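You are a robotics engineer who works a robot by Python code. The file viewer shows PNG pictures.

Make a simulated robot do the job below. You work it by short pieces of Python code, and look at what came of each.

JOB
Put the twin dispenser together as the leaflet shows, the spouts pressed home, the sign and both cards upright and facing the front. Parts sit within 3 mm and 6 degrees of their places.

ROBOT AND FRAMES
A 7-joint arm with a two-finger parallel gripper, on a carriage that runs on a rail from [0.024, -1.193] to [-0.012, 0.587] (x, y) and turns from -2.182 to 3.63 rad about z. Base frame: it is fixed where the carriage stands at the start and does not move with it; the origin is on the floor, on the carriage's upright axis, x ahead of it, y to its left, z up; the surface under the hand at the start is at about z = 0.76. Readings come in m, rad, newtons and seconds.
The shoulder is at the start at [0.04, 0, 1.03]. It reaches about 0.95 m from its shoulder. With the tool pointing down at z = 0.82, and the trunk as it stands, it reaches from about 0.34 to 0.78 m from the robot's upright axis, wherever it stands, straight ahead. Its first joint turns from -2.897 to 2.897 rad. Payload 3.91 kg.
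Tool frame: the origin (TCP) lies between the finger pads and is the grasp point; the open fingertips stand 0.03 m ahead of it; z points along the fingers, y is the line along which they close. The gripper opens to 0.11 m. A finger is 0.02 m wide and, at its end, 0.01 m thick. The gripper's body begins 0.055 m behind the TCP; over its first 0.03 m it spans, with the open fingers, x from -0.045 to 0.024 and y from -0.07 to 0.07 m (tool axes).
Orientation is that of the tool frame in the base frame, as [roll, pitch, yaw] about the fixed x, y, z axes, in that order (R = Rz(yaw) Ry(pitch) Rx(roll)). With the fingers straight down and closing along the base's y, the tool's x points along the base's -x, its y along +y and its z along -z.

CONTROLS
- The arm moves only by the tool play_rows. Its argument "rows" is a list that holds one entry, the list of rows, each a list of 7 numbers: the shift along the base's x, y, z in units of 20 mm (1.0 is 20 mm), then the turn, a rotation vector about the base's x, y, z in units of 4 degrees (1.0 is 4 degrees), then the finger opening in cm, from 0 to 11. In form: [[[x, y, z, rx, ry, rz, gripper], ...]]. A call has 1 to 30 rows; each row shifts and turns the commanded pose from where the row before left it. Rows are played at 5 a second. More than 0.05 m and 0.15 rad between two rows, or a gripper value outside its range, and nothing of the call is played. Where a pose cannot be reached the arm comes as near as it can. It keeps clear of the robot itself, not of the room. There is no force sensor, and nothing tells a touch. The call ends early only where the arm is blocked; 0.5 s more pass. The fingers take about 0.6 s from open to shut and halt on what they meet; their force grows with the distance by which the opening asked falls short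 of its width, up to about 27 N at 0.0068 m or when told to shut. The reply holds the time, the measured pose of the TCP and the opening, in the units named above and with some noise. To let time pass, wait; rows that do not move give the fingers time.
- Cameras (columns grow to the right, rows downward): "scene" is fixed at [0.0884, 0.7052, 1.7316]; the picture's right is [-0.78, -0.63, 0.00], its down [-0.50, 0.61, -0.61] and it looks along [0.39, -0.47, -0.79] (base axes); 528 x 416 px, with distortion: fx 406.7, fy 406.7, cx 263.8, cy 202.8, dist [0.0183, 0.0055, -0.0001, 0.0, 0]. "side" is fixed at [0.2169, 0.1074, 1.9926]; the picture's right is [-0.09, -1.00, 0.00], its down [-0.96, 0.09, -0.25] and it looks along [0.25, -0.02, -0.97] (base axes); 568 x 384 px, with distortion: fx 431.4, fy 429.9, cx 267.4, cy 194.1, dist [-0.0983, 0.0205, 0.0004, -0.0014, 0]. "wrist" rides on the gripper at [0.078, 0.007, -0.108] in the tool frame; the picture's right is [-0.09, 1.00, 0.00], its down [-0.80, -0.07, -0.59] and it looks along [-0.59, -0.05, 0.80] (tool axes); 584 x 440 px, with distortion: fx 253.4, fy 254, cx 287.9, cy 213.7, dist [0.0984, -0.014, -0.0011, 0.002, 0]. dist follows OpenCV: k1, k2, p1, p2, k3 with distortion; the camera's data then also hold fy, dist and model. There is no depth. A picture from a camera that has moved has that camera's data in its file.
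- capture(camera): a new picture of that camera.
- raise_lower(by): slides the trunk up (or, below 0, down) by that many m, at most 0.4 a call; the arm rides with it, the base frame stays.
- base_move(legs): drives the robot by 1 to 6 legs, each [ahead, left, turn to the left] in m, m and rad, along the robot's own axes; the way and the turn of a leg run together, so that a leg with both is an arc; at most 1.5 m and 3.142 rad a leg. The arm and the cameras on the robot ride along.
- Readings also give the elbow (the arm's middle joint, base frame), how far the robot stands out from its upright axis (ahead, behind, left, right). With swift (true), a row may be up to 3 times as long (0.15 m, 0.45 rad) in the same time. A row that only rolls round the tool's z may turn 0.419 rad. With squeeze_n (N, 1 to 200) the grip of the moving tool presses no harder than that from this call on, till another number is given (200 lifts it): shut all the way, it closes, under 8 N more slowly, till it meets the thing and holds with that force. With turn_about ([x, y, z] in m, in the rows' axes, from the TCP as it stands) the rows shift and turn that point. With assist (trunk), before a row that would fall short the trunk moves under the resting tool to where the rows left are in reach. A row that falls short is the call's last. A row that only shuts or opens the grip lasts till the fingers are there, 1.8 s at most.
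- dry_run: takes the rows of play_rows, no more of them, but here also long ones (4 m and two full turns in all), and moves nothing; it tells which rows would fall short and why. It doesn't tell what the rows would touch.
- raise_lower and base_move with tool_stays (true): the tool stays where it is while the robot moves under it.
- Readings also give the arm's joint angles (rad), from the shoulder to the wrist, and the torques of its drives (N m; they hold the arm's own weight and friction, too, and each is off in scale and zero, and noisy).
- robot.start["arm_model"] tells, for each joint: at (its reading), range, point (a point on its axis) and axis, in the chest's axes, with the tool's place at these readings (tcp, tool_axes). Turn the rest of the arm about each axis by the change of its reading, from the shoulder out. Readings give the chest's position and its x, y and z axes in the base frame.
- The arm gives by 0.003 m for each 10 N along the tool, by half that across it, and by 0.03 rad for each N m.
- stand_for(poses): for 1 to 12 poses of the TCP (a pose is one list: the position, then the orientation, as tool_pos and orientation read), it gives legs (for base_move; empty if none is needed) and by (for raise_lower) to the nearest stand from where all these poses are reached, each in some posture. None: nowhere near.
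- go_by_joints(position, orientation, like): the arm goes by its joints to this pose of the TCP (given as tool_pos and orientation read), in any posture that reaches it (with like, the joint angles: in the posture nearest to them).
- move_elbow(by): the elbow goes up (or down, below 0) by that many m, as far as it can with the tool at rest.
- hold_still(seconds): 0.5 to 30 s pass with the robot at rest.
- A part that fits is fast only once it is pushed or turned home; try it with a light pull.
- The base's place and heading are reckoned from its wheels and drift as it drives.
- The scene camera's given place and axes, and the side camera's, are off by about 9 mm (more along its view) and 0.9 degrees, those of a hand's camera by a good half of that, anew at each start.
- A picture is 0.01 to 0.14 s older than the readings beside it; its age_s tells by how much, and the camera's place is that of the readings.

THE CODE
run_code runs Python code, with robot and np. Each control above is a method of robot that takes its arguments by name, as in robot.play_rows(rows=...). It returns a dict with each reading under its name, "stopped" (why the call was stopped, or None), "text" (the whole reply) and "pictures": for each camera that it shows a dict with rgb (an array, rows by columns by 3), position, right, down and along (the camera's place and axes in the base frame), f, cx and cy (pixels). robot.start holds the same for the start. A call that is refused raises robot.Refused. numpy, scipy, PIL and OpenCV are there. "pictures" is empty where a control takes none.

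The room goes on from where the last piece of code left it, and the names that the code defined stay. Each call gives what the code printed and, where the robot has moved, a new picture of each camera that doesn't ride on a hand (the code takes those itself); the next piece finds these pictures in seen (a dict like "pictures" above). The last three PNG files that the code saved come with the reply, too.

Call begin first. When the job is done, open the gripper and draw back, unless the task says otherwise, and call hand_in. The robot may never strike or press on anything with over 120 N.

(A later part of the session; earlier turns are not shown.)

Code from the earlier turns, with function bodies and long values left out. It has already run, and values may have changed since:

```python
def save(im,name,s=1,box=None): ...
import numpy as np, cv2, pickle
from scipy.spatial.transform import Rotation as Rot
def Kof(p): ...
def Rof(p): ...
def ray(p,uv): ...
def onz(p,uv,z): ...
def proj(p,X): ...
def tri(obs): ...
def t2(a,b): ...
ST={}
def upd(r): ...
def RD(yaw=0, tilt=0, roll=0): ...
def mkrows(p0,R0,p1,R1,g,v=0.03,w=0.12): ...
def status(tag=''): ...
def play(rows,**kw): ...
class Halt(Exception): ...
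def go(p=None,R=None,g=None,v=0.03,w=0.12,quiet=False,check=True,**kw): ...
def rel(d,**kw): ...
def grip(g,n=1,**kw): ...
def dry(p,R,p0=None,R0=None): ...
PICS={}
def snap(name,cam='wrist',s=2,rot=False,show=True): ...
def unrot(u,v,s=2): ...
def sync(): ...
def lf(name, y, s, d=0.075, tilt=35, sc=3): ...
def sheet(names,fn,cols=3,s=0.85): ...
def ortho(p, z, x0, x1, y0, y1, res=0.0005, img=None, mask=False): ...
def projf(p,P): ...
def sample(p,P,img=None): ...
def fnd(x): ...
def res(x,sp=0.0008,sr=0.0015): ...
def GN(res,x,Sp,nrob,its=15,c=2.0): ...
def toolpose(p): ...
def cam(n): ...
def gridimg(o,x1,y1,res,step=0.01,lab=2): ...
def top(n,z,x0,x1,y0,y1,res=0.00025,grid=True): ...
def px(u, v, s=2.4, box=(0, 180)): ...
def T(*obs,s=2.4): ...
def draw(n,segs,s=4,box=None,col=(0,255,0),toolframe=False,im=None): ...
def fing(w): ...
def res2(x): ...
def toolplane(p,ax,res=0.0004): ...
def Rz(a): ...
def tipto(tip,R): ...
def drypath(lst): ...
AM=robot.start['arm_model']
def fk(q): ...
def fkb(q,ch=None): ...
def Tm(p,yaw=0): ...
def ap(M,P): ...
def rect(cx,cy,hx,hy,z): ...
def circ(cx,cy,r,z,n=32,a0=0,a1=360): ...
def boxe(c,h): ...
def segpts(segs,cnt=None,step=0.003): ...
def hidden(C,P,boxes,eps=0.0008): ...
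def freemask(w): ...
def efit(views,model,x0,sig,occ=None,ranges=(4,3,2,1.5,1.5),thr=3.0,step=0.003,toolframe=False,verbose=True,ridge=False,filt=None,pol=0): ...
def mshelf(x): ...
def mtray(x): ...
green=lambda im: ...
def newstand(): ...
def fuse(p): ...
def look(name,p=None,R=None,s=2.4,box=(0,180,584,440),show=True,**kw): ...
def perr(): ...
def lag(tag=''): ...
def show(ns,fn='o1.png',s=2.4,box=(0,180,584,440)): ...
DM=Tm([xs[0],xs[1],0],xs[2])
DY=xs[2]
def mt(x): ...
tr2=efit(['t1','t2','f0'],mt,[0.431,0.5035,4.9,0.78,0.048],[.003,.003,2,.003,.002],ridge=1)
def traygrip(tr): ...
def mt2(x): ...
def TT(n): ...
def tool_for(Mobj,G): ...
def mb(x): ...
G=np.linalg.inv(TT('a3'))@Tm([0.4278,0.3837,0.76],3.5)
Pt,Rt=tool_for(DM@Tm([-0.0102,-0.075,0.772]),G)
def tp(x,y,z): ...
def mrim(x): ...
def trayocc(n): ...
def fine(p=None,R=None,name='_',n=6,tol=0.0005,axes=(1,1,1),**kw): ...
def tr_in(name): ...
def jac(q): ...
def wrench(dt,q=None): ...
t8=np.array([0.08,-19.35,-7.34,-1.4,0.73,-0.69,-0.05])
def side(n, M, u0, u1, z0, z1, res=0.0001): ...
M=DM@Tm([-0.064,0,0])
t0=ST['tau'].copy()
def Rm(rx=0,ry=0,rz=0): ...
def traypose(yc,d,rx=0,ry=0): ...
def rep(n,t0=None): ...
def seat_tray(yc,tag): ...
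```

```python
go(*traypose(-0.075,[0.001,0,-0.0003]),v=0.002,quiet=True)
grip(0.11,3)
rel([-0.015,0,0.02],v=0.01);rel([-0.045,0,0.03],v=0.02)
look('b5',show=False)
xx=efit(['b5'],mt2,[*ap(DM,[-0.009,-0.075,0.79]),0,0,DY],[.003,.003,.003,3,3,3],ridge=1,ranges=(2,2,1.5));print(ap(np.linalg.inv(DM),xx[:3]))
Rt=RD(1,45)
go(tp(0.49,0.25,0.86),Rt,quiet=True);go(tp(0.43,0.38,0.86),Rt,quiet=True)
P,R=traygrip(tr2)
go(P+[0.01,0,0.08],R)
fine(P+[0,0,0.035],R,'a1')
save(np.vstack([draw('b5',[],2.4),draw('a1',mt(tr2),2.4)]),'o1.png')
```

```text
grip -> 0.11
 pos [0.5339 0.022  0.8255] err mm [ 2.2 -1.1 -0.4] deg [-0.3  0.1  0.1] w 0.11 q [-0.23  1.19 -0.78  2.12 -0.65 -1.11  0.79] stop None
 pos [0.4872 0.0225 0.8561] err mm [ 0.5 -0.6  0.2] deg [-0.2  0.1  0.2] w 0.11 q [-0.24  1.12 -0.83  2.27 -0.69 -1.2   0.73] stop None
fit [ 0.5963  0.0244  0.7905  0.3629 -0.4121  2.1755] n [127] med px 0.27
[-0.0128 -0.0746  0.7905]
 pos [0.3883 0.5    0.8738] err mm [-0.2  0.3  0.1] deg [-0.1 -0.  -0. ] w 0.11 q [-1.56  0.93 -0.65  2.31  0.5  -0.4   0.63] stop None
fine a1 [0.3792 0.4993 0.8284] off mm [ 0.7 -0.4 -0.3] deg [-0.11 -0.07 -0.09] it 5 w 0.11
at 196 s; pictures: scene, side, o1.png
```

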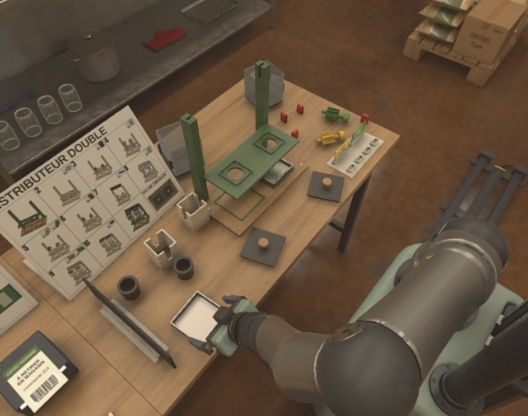

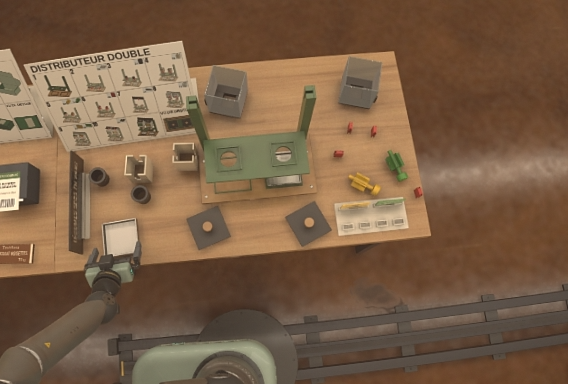

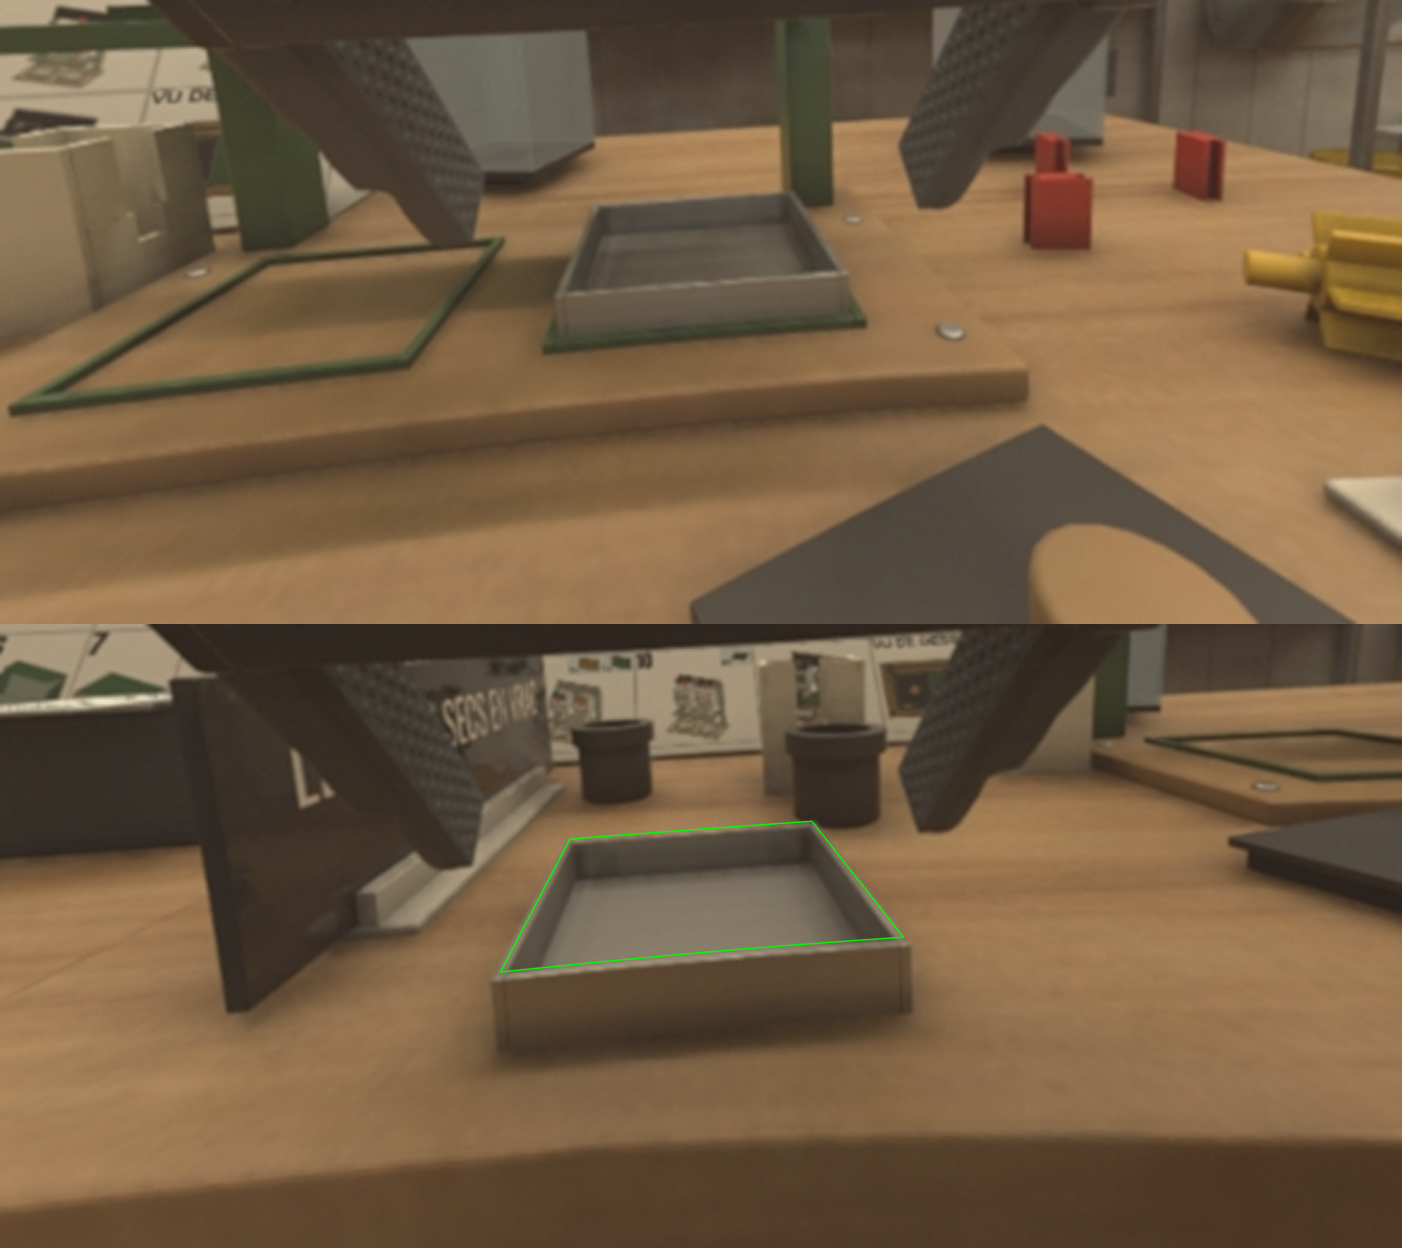

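```python
tr2=efit(['t1','t2','f0','a1'],mt,[*tr2[:3],0.778,0.0485],[.003,.003,2,.001,.0003],ridge=1,ranges=(2,2,1.5))
P,R=traygrip(tr2)
G1=G.copy();PICS['tray1held']=PICS['a4']
fine(P,R,'a2',v=0.01)
grip(0.0,1,squeeze_n=22);look('a3',show=False);lag('gripped')
rel([0,0,0.03],v=0.01);look('a4',show=False);lag()
def mt3(x): return [ap(G1@Tm(x[:3])@Rm(*x[3:6]),s) for s in boxe((0,0,0.009),(0.05,0.05,0.009))]
oc=lambda x:[(G1@Tm(x[:3])@Rm(*x[3:6])@Tm([0,0,0.009]),(0.05,0.05,0.009))]
h1=efit(['tray1held'],mt3,[0]*6,[.003,.003,.003,2,2,0.3],occ=oc,toolframe=True,ranges=(2,2,1.5,1))
h2=efit(['a4'],mt3,[0]*6,[.003,.003,.003,2,2,0.3],occ=oc,toolframe=True,ranges=(2,2,1.5,1))
G=G1@Tm(h2[:3]-h1[:3])@Rm(*(h2-h1)[3:])
save(np.vstack([draw('tray1held',mt3(h1),4,(130,190,470,330),toolframe=True),draw('a4',mt3(h2),4,(130,190,470,330),toolframe=True)]),'o1.png')
```

```text
fit [0.4317 0.5048 5.0702 0.7774 0.0485] n [128, 105, 97, 128] med px 0.4
fine a2 [0.3787 0.5004 0.7933] off mm [-0.   0.3 -0.4] deg [-0.12  0.06 -0.07] it 4 w 0.11
grip -> 0.0995
gripped at [0.3787 0.5004 0.7934] off mm [-0.1  0.3 -0.4] deg [-0.12  0.06 -0.07] w 0.0994 tau [ -0.04 -17.79  -5.74   0.04   0.27  -0.58   0.09]
 pos [0.3803 0.4996 0.8232] err mm [ 1.6 -0.5 -0.5] deg [-0.   0.1 -0. ] w 0.0994 q [-1.52  1.06 -0.57  2.27  0.52 -0.48  0.7 ] stop None
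 at [0.3811 0.4991 0.8225] off mm [ 2.4 -1.  -1.2] deg [-0.13  0.03 -0.07] w 0.0994 tau [ -0.07 -17.52  -5.79  -0.62   0.31  -0.73   0.04]
fit [ 0.0067 -0.0002 -0.0024  0.0883  0.0056  0.1376] n [136] med px 0.17
fit [ 0.0031 -0.0014 -0.001   0.0076  0.2896 -0.476 ] n [141] med px 0.19
at 205 s; pictures: scene, side, o1.png
```

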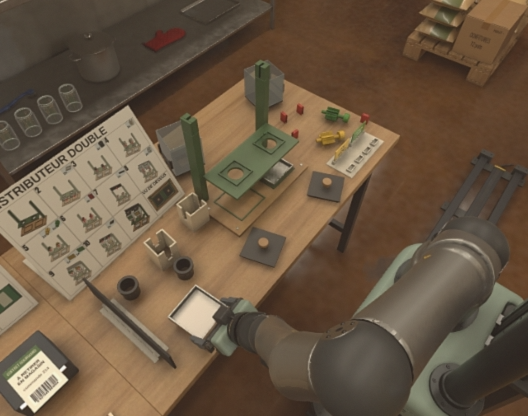

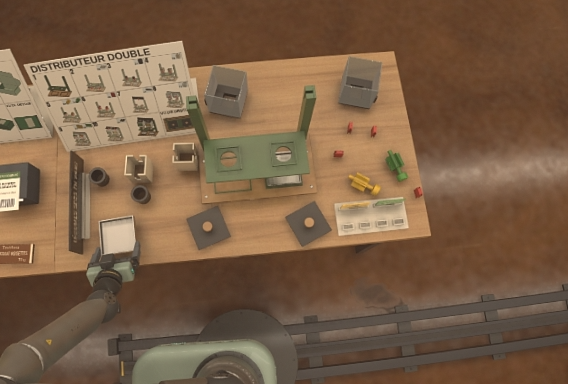

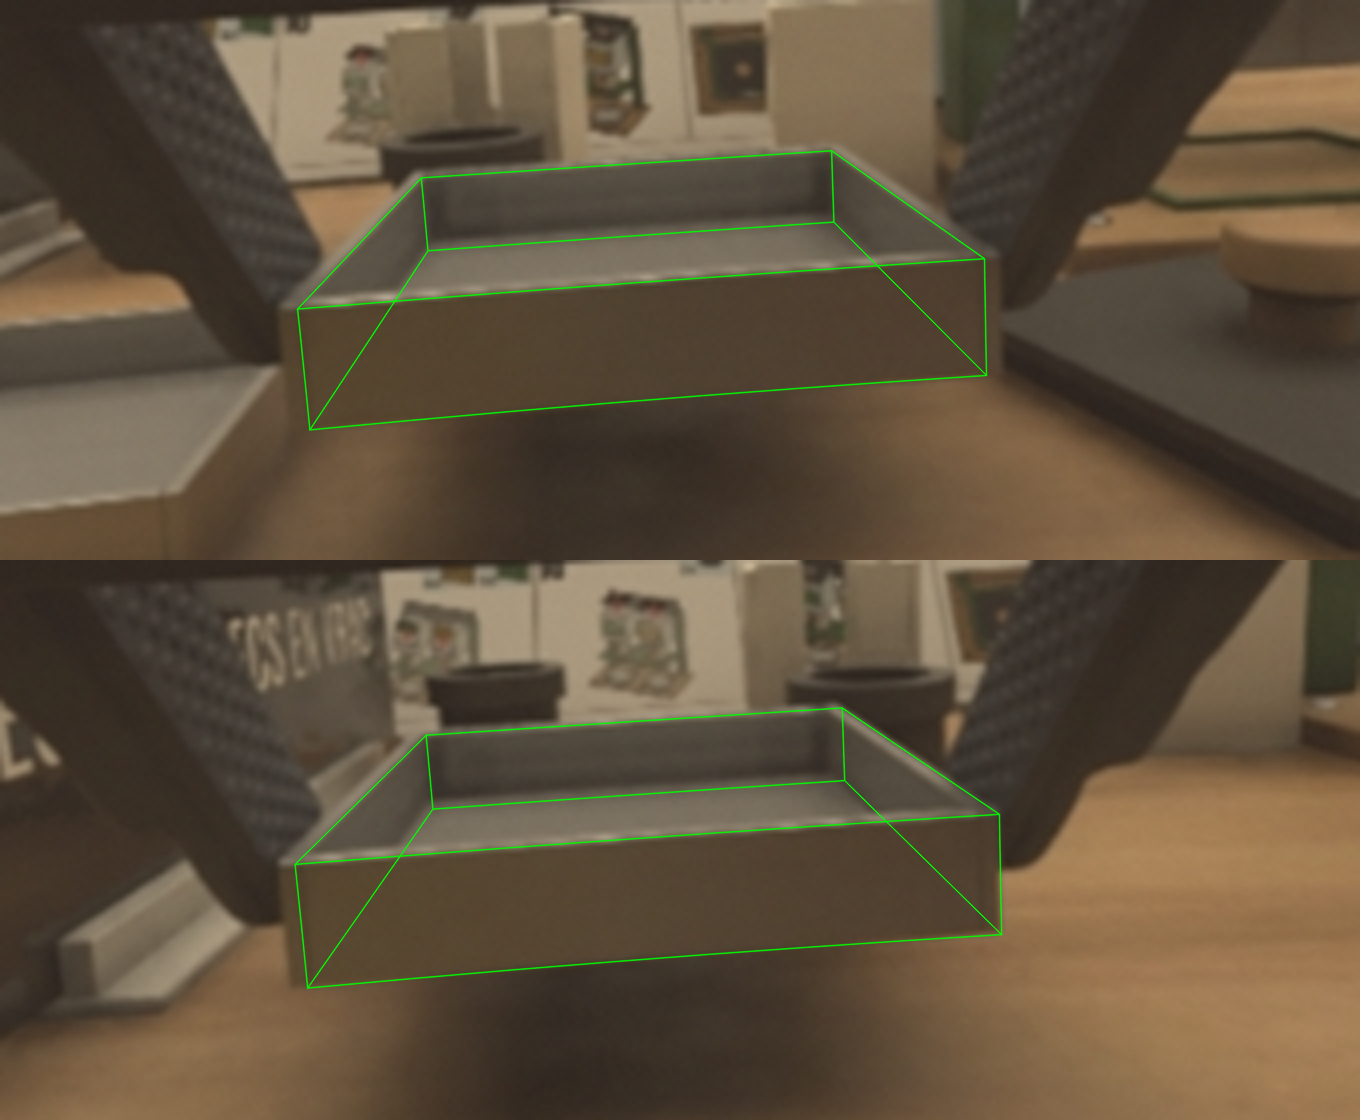

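```python
G=G1.copy()
def traypose(yc,d,rx=0,ry=0):
    c=np.array([-0.05,-0.05,0])
    return tool_for(DM@Tm(np.array([-0.0092,yc,0.7725])+c+d)@Rm(rx,ry)@Tm(-c),G)
Pt,Rt=traypose(0.075,[0,0,0])
go(tp(0.41,0.49,0.84),Rt,v=0.02,quiet=True)
go(tp(0.43,0.33,0.84),Rt,v=0.02,quiet=True)
go(tp(0.485,0.25,0.84),Rt,v=0.02,quiet=True)
go(tp(0.495,Pt[1],0.84),Rt,v=0.02)
go(Pt+[-0.04,0,0.03],Rt,v=0.015)
go(Pt+[-0.015,0,0.014],v=0.01)
fine(Pt+[0,0,0.012],Rt,'a7',v=0.008,tol=0.001);lag()
seat_tray(0.075,'b')
```

```text
pos [0.4735 0.1706 0.8615] err mm [-0.4 -2.   0.2] deg [-0.  -0.1  0.1] w 0.0994 q [-0.63  1.04 -0.75  2.45 -0.38 -1.07  0.75] stop None
 pos [0.5027 0.1708 0.8343] err mm [-1.5 -2.2 -1.9] deg [-0.1 -0.1  0. ] w 0.0994 q [-0.61  1.11 -0.72  2.34 -0.36 -1.03  0.78] stop None
 pos [0.5311 0.1701 0.8212] err mm [ 1.9 -2.9  1. ] deg [-0.1 -0.1  0. ] w 0.0994 q [-0.59  1.15 -0.7   2.25 -0.36 -0.98  0.81] stop None
fine a7 [0.5447 0.1735 0.8189] off mm [0.6 0.4 0.7] deg [ 0.01 -0.09  0.12] it 2 w 0.0994
 at [0.5447 0.1735 0.8189] off mm [0.6 0.4 0.7] deg [ 0.01 -0.09  0.12] w 0.0994 tau [ -0.16 -18.2   -6.94  -0.94   0.58  -0.61   0.03]
fine b1 [0.5436 0.174  0.8121] off mm [-0.5  0.4 -0.3] deg [ 0.11 -0.12  0.03] it 2 w 0.0994
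b1 [ -8.3  77.  780.8] [ 1.61 -2.62  0.03] F 
b2 [ -8.2  76.5 776. ] [ 1.56 -2.6  -0.02] F [ 0.28 -0.28 -2.05  0.04 -0.35  0.07]
b3 [ -9.7  74.7 776.6] [ 1.73 -2.91 -0.12] F [ 4.98  0.26 -1.65  0.12 -0.3   0.  ]
b4 [-10.3  74.1 772.9] [-0.25 -0.1  -0.1 ] F [ 0.25 -0.03 -2.46  0.1  -0.53  0.12]
at 224 s; pictures: scene, side, o1.png
```

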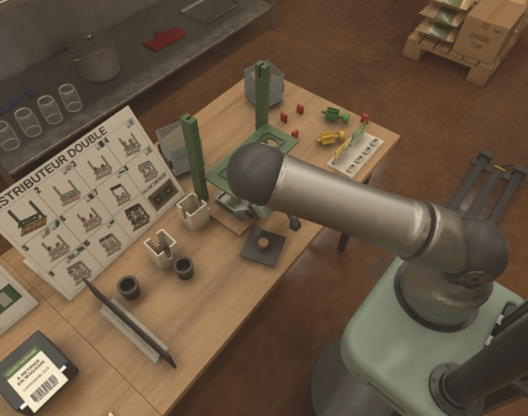

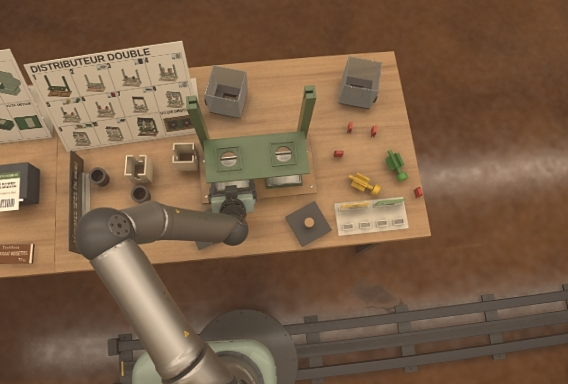

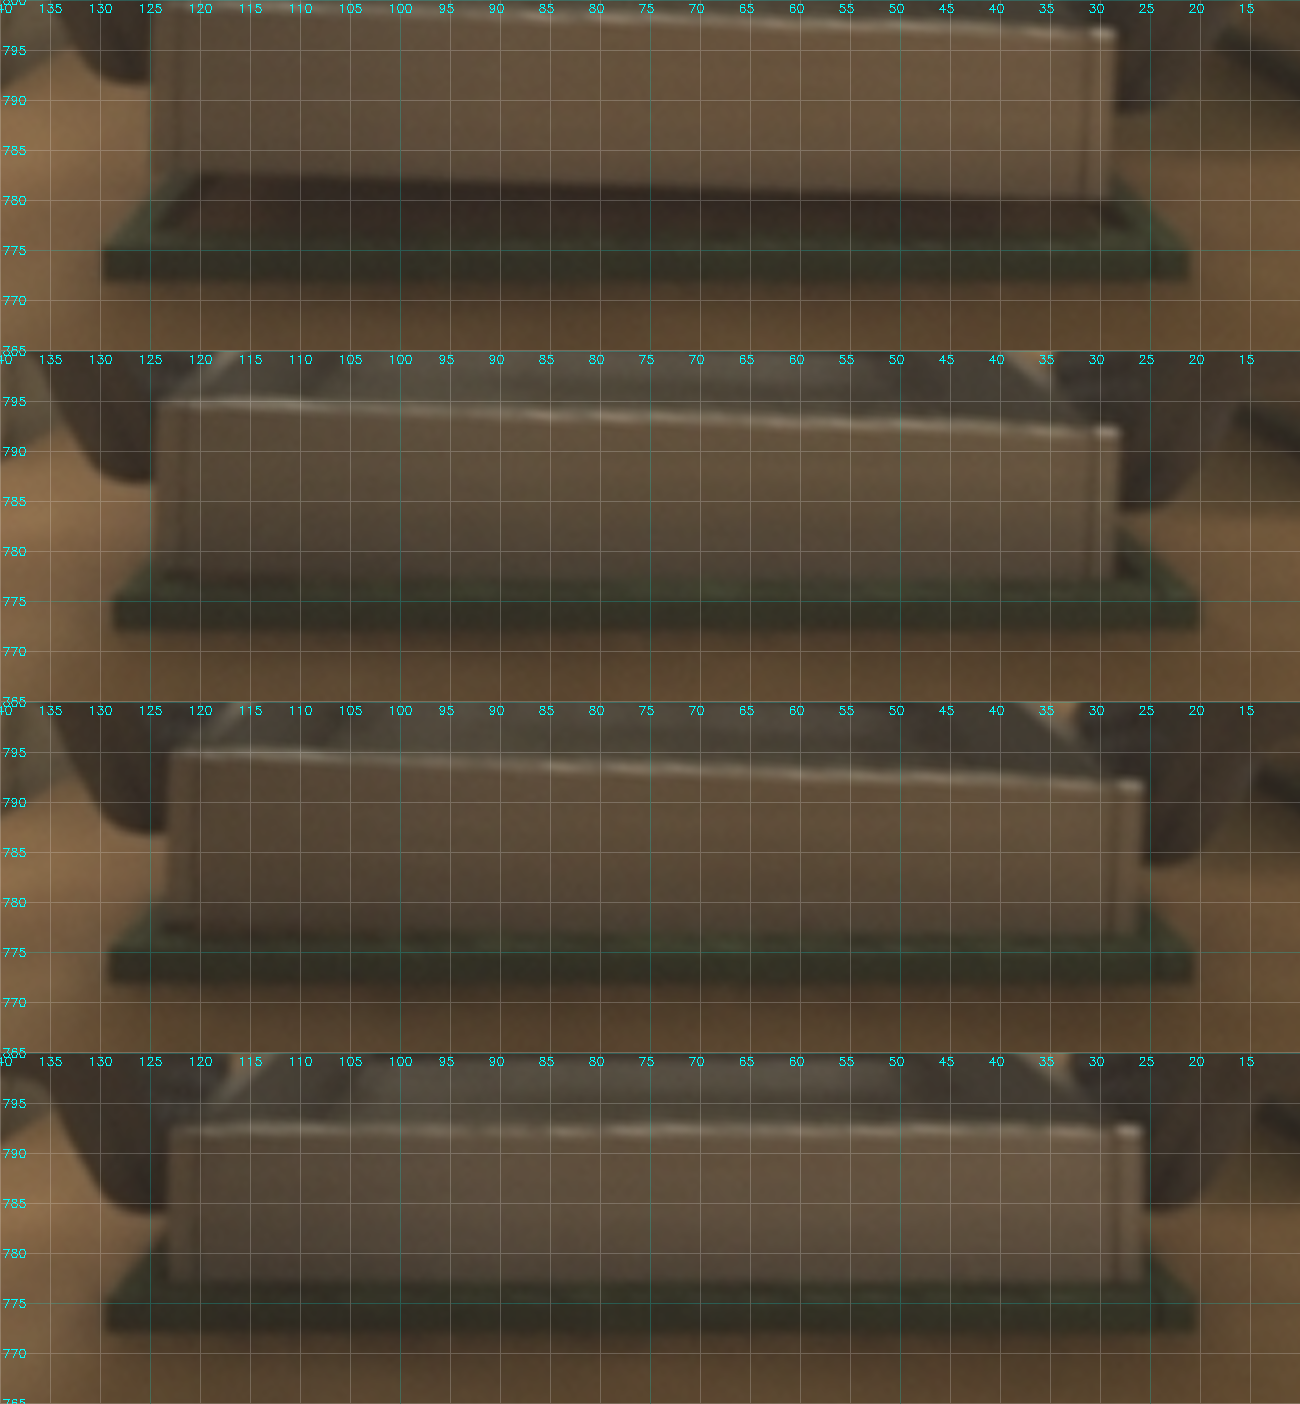

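```python
go(*traypose(0.075,[0.0,0,-0.0003]),v=0.002,quiet=True)
grip(0.11,3)
rel([-0.015,0,0.02],v=0.01,quiet=True);rel([-0.035,0,0.03],v=0.02,quiet=True)
go(tp(0.50,0.12,0.89),RD(1,35),quiet=True)
look('b5',show=False)
go([0.47,0.2,0.95],RD(0,10))
r=upd(robot.move_elbow(by=0.1));print(r['text'])
look('s1',[0.50,0.45,0.92],RD(0,15),show=False)
look('s2',[0.57,0.48,0.90],RD(0,0),show=False)
show(['b5'],'o2.png');show(['s1','s2'])
```

```text
grip -> 0.1101
 pos [0.4716 0.2026 0.9527] err mm [1.6 2.6 2.7] deg [-0.2 -0.2 -0.2] w 0.1101 q [-0.77  0.64 -0.9   2.22 -2.07 -0.56  2.21] stop None
clock: 232.4
tool_pos: [0.4713, 0.2023, 0.9529]
orientation: [-3.14, 0.178, 3.139]
grip_width: 0.1101
joint angles: [-0.463, 0.499, -0.525, 2.215, -2.45, -0.384, 2.515]
joint torques: [-0.81, -14.55, -2.34, -4.66, 0.13, 0.1, -0.03]
elbow: [0.2348, 0.2814, 1.4465]
out of reach, approached as far as the arm can: row 1
trunk travel left (down, up): [-0.574, 0.016]
robot x, y, heading: [-0.0034, 0.2034, -0.006]
stands out: [0.508, 0.209, 0.596, 1.61]
chest position: [-0.0042, 0.2036, 1.1286]
chest axes: [[0.9999, -0.0112, 0.0], [0.0112, 0.9999, 0.0002], [0.0, -0.0002, 1.0]]
at 237 s; pictures: scene, side, o2.png, o1.png
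```

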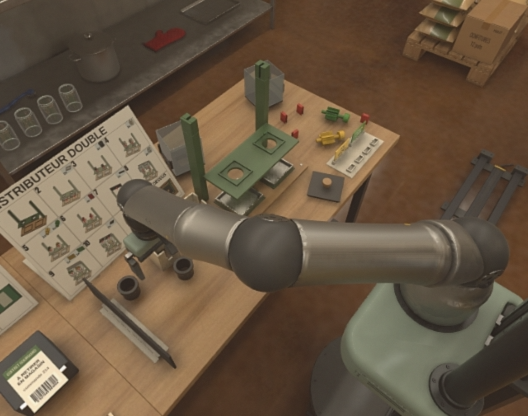

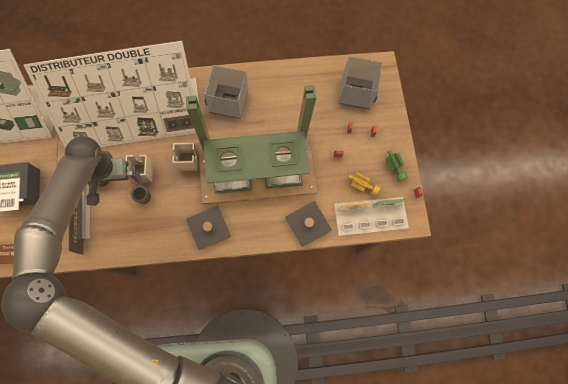

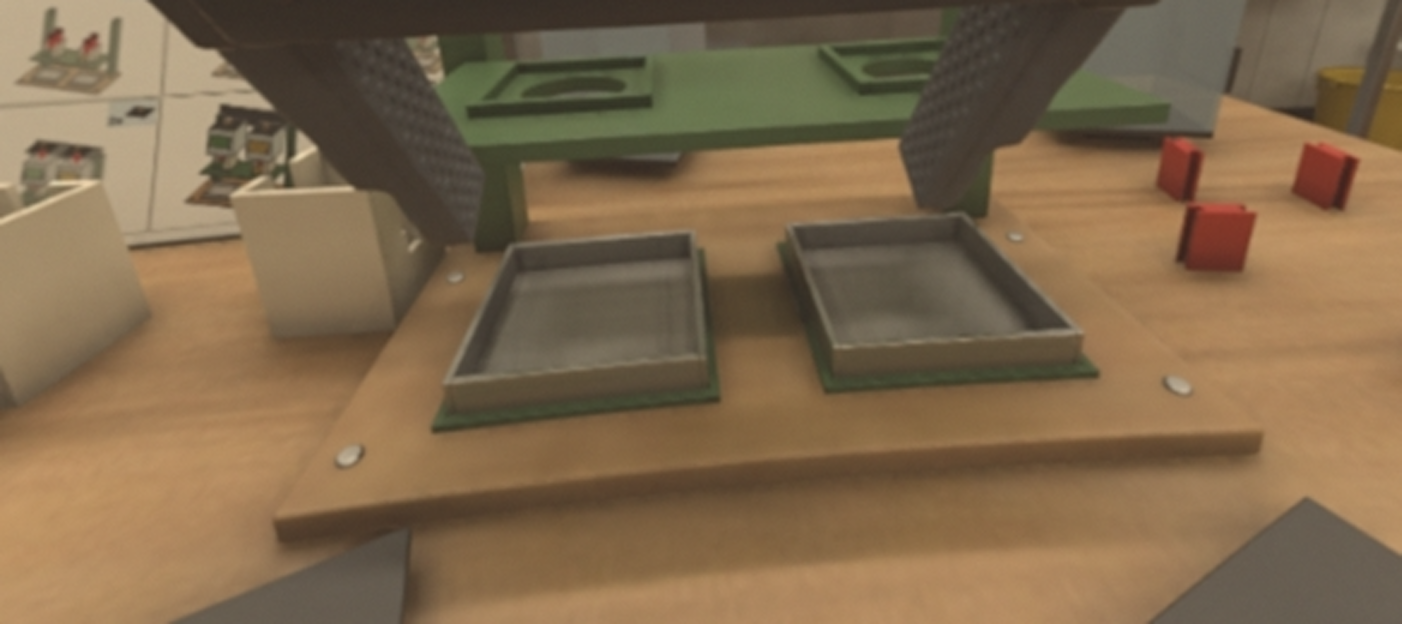

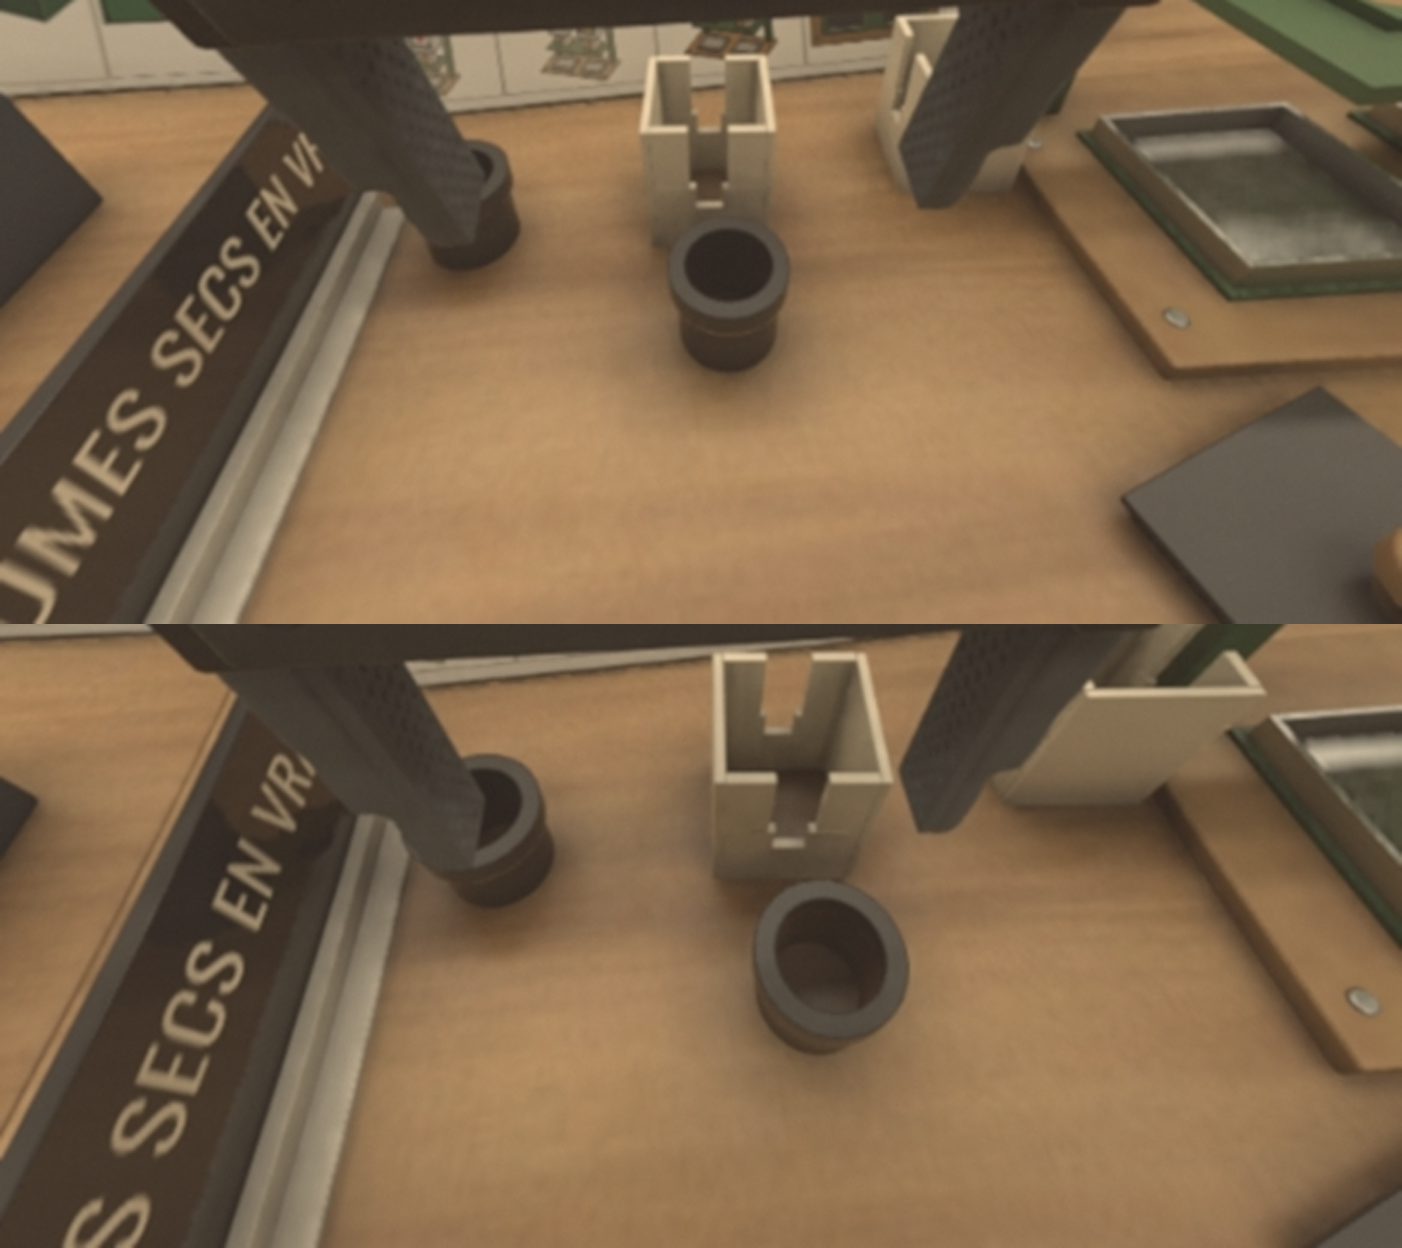

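```python
go([0.5,0.42,1.05],RD(0,0));go([0.42,0.36,1.2],RD(0,0))
def byj(p,R,like):
    r=upd(robot.go_by_joints(position=[float(v) for v in p],orientation=[float(v) for v in Rot.from_matrix(R).as_euler('xyz')],like=[float(v) for v in like]))
    ST['cp']=np.array(p,float);ST['cR']=R.copy();status('byj')
byj([0.42,0.36,1.2],RD(0,0),[-0.36,0.05,0,1.85,0,1.25,0.36])
def msp(x): return [circ(x[0],x[1],x[3],x[2],48),circ(x[0],x[1],x[4],x[2],48)]
T(('s1',728,265),('s2',831,960-624),('t1',746,86))
T(('s2',483,810-624),('c9',0,0)) if 0 else None
for n in ['s1','s2','t1','t2','c9','c7','c10','a1']: pass
sp1=efit(['s1','s2','t1','t2','c9','c7','c10'],msp,[0.5435,0.44,0.805,0.0245,0.0175],[.004,.004,.004,.002,.002],thr=2,ranges=(4,3,2,1.5,1.5))
print(onz(cam('c9'),proj(cam('c9'),[0.595,0.552,sp1[2]]),sp1[2]))
save(np.vstack([top(n,sp1[2],0.50,0.65,0.39,0.62) for n in ('s2','c9')]),'o1.png')
save(np.vstack([draw(n,msp(sp1),2.4) for n in ('s2','t2')]),'o2.png')
```

```text
pos [0.4988 0.4233 1.0531] err mm [-1.2  3.3  3.1] deg [ 0.  -0.3 -0. ] w 0.1101 q [-1.29  0.87 -1.25  1.77 -2.25 -1.2   2.9 ] stop None
 pos [0.4208 0.3609 1.2   ] err mm [0.8 0.9 0. ] deg [ 0.  -0.3 -0. ] w 0.1101 q [-1.56  0.85 -1.82  1.88 -2.33 -1.54  2.73] stop None
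byj pos [0.4201 0.3584 1.2006] err mm [ 0.1 -1.6  0.6] deg [ 0. -0. -0.] w 0.1101 q [-0.41  0.08 -0.02  1.88  0.    1.19  0.38] stop None
[0.5485 0.4394 0.8073] [(-0.2, 0.1), (-0.8, 0.2), (0.7, -0.2)]
fit [0.5445 0.4406 0.8059 0.0243 0.0195] n [60, 47, 60, 54, 48, 53, 47] med px 0.67
[0.595  0.552  0.8059]
at 246 s; pictures: scene, side, o1.png, o2.png
```

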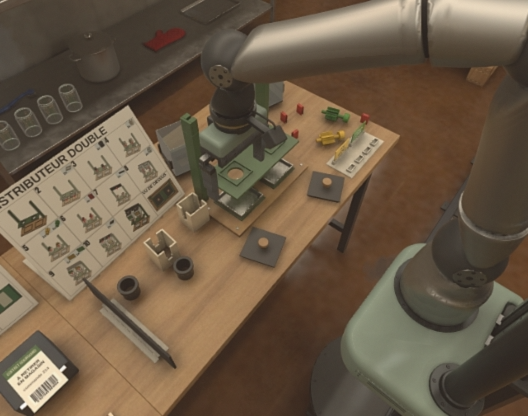

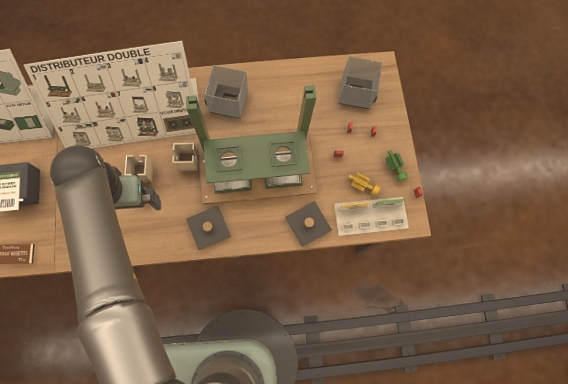

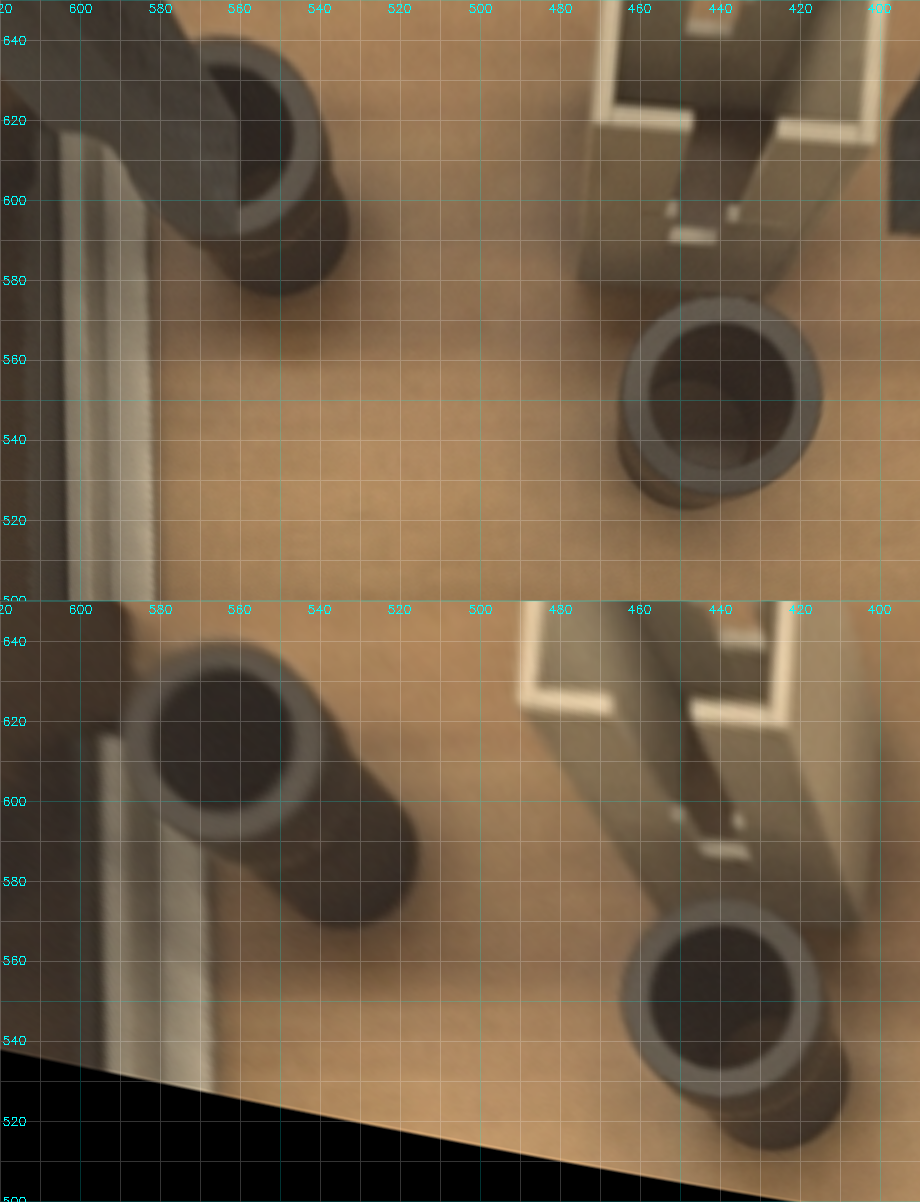

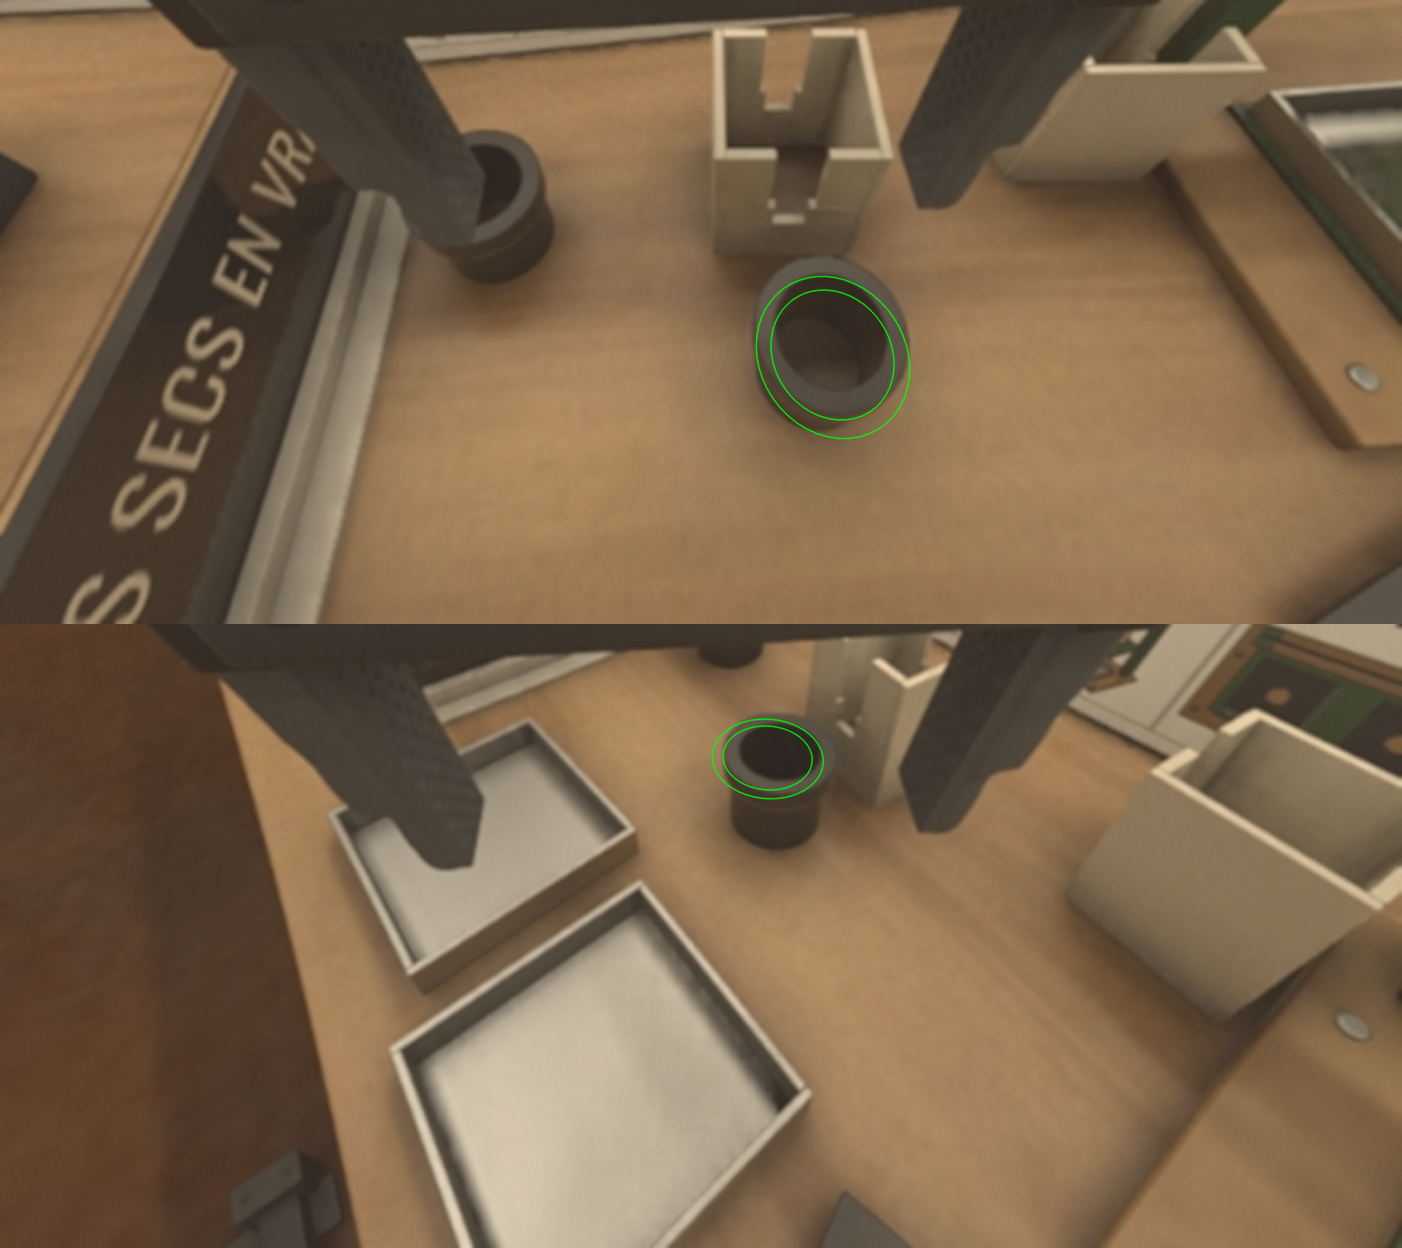

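```python
sp1=efit(['s1','s2','t1','t2','c9','c7','c10'],msp,[0.551,0.4395,0.806,0.025,0.018],[.004,.004,.004,.002,.002],thr=2,ranges=(2,2,1.5,1.5))
sp2=efit(['s2','c9','c7','c12','m1'],msp,[0.6155,0.564,0.806,0.025,0.018],[.004,.004,.001,.002,.002],thr=2,ranges=(2,2,1.5,1.5))
def profile(n,c,u,z0,z1,res=0.0001,gain=1.8):
    d=np.array(c[:2])-cam(n)['position'][:2];a=np.degrees(np.arctan2(d[1],d[0]))
    o=side(n,Tm([c[0],c[1],0],a),-u,u,z0,z1,res);return np.clip(o*gain,0,255).astype(np.uint8)
save(np.hstack([profile('a3',sp1,0.035,0.75,0.82),profile('a1',sp1,0.035,0.75,0.82)]),'o1.png')
save(np.hstack([profile('t2',sp1,0.035,0.73,0.84),profile('f0',sp1,0.035,0.73,0.84)]),'o2.png')
```

```text
fit [0.5506 0.4396 0.8066 0.0249 0.018 ] n [92, 93, 91, 95, 95, 90, 95] med px 0.27
fit [0.6157 0.5647 0.8057 0.0252 0.0179] n [40, 91, 93, 90, 0] med px 0.16
at 246 s; pictures: o1.png, o2.png
```

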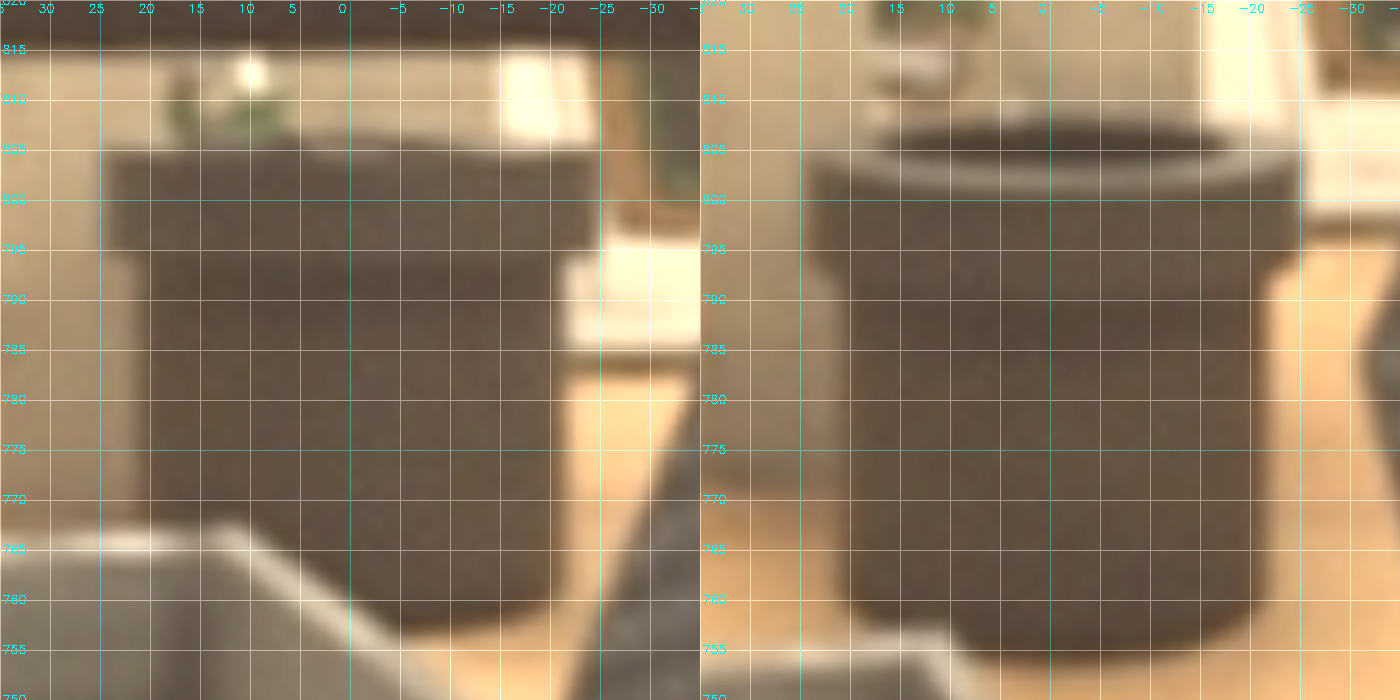

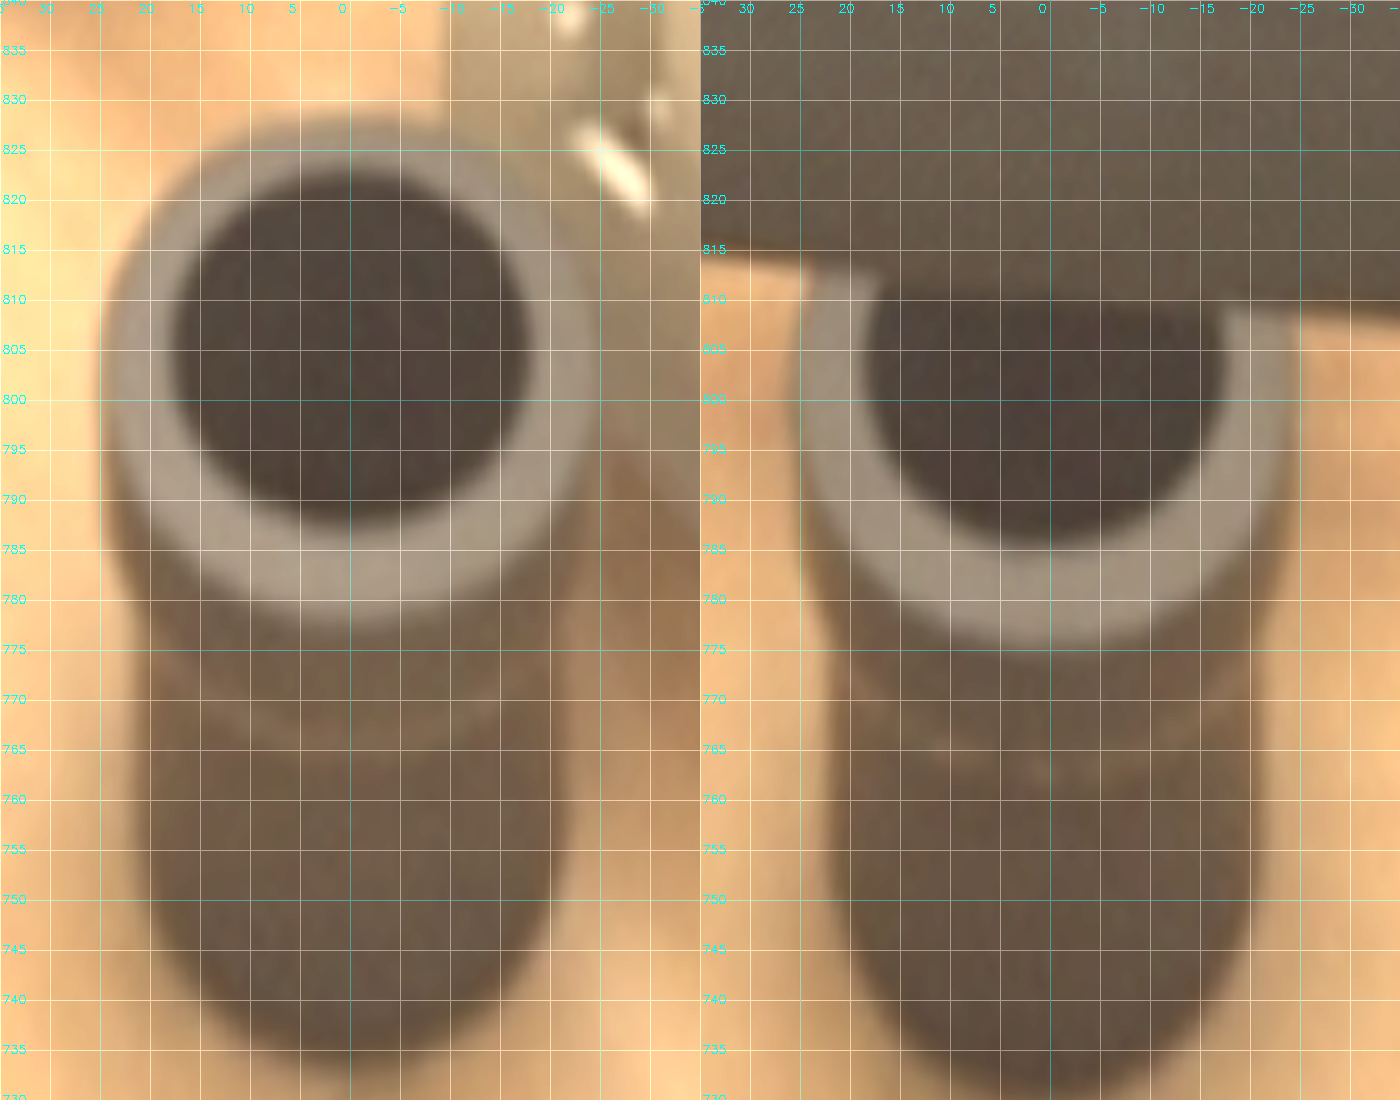

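```python
go([0.54,0.44,0.95],RD(0,0),g=0.075,quiet=True)
fine([sp1[0],sp1[1],0.85],RD(0,0),'s3',tol=0.001)
sp1=efit(['s1','s2','t2','s3'],msp,sp1,[.002,.002,.001,.001,.001],thr=2,ranges=(2,1.5,1.5))
fine([sp1[0],sp1[1],0.806-0.011+0.03],RD(0,0),'s4',v=0.01)
grip(0.0,1,squeeze_n=20);look('s5',show=False);lag()
rel([0,0,0.04],v=0.01);look('s6',show=False);lag()
def mspb(M): return [ap(M,s) for s in (circ(0,0,0.025,0.046),circ(0,0,0.018,0.046),circ(0,0,0.0215,0,32,100,260))]
G=np.linalg.inv(TT('s5'))@Tm([sp1[0],sp1[1],0.76]);print(G[:3,3])
B=(190,170,410,320)
save(np.hstack([draw(n,mspb(G),3.2,B,toolframe=True) for n in('s5','s6')]),'o1.png')
```

```text
fine s3 [0.5505 0.4394 0.8504] off mm [-0.2 -0.1  0.4] deg [0.14 0.1  0.07] it 1 w 0.075
fit [0.5507 0.4396 0.8065 0.0249 0.0182] n [90, 93, 95, 94] med px 0.34
fine s4 [0.551  0.4396 0.8254] off mm [0.4 0.  0.4] deg [0.16 0.07 0.1 ] it 4 w 0.075
grip -> 0.0496
 at [0.5505 0.439  0.8253] off mm [-0.2 -0.5  0.3] deg [-0.14 -0.18  0.13] w 0.0496 tau [ -0.04 -23.16  -0.17  -4.93   0.02   0.07   0.05]
 pos [0.5499 0.44   0.8651] err mm [-0.8  0.4  0.1] deg [-0.1 -0.1  0.1] w 0.0496 q [-0.43  0.9   0.02  1.61 -0.03  0.64  0.45] stop None
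 at [0.5504 0.44   0.865 ] off mm [-0.3  0.5  0. ] deg [-0.19 -0.16  0.09] w 0.0496 tau [ -0.36 -22.68  -0.02  -5.51   0.03   0.02   0.03]
[0.     0.0007 0.0653]
at 261 s; pictures: scene, side, o1.png
```

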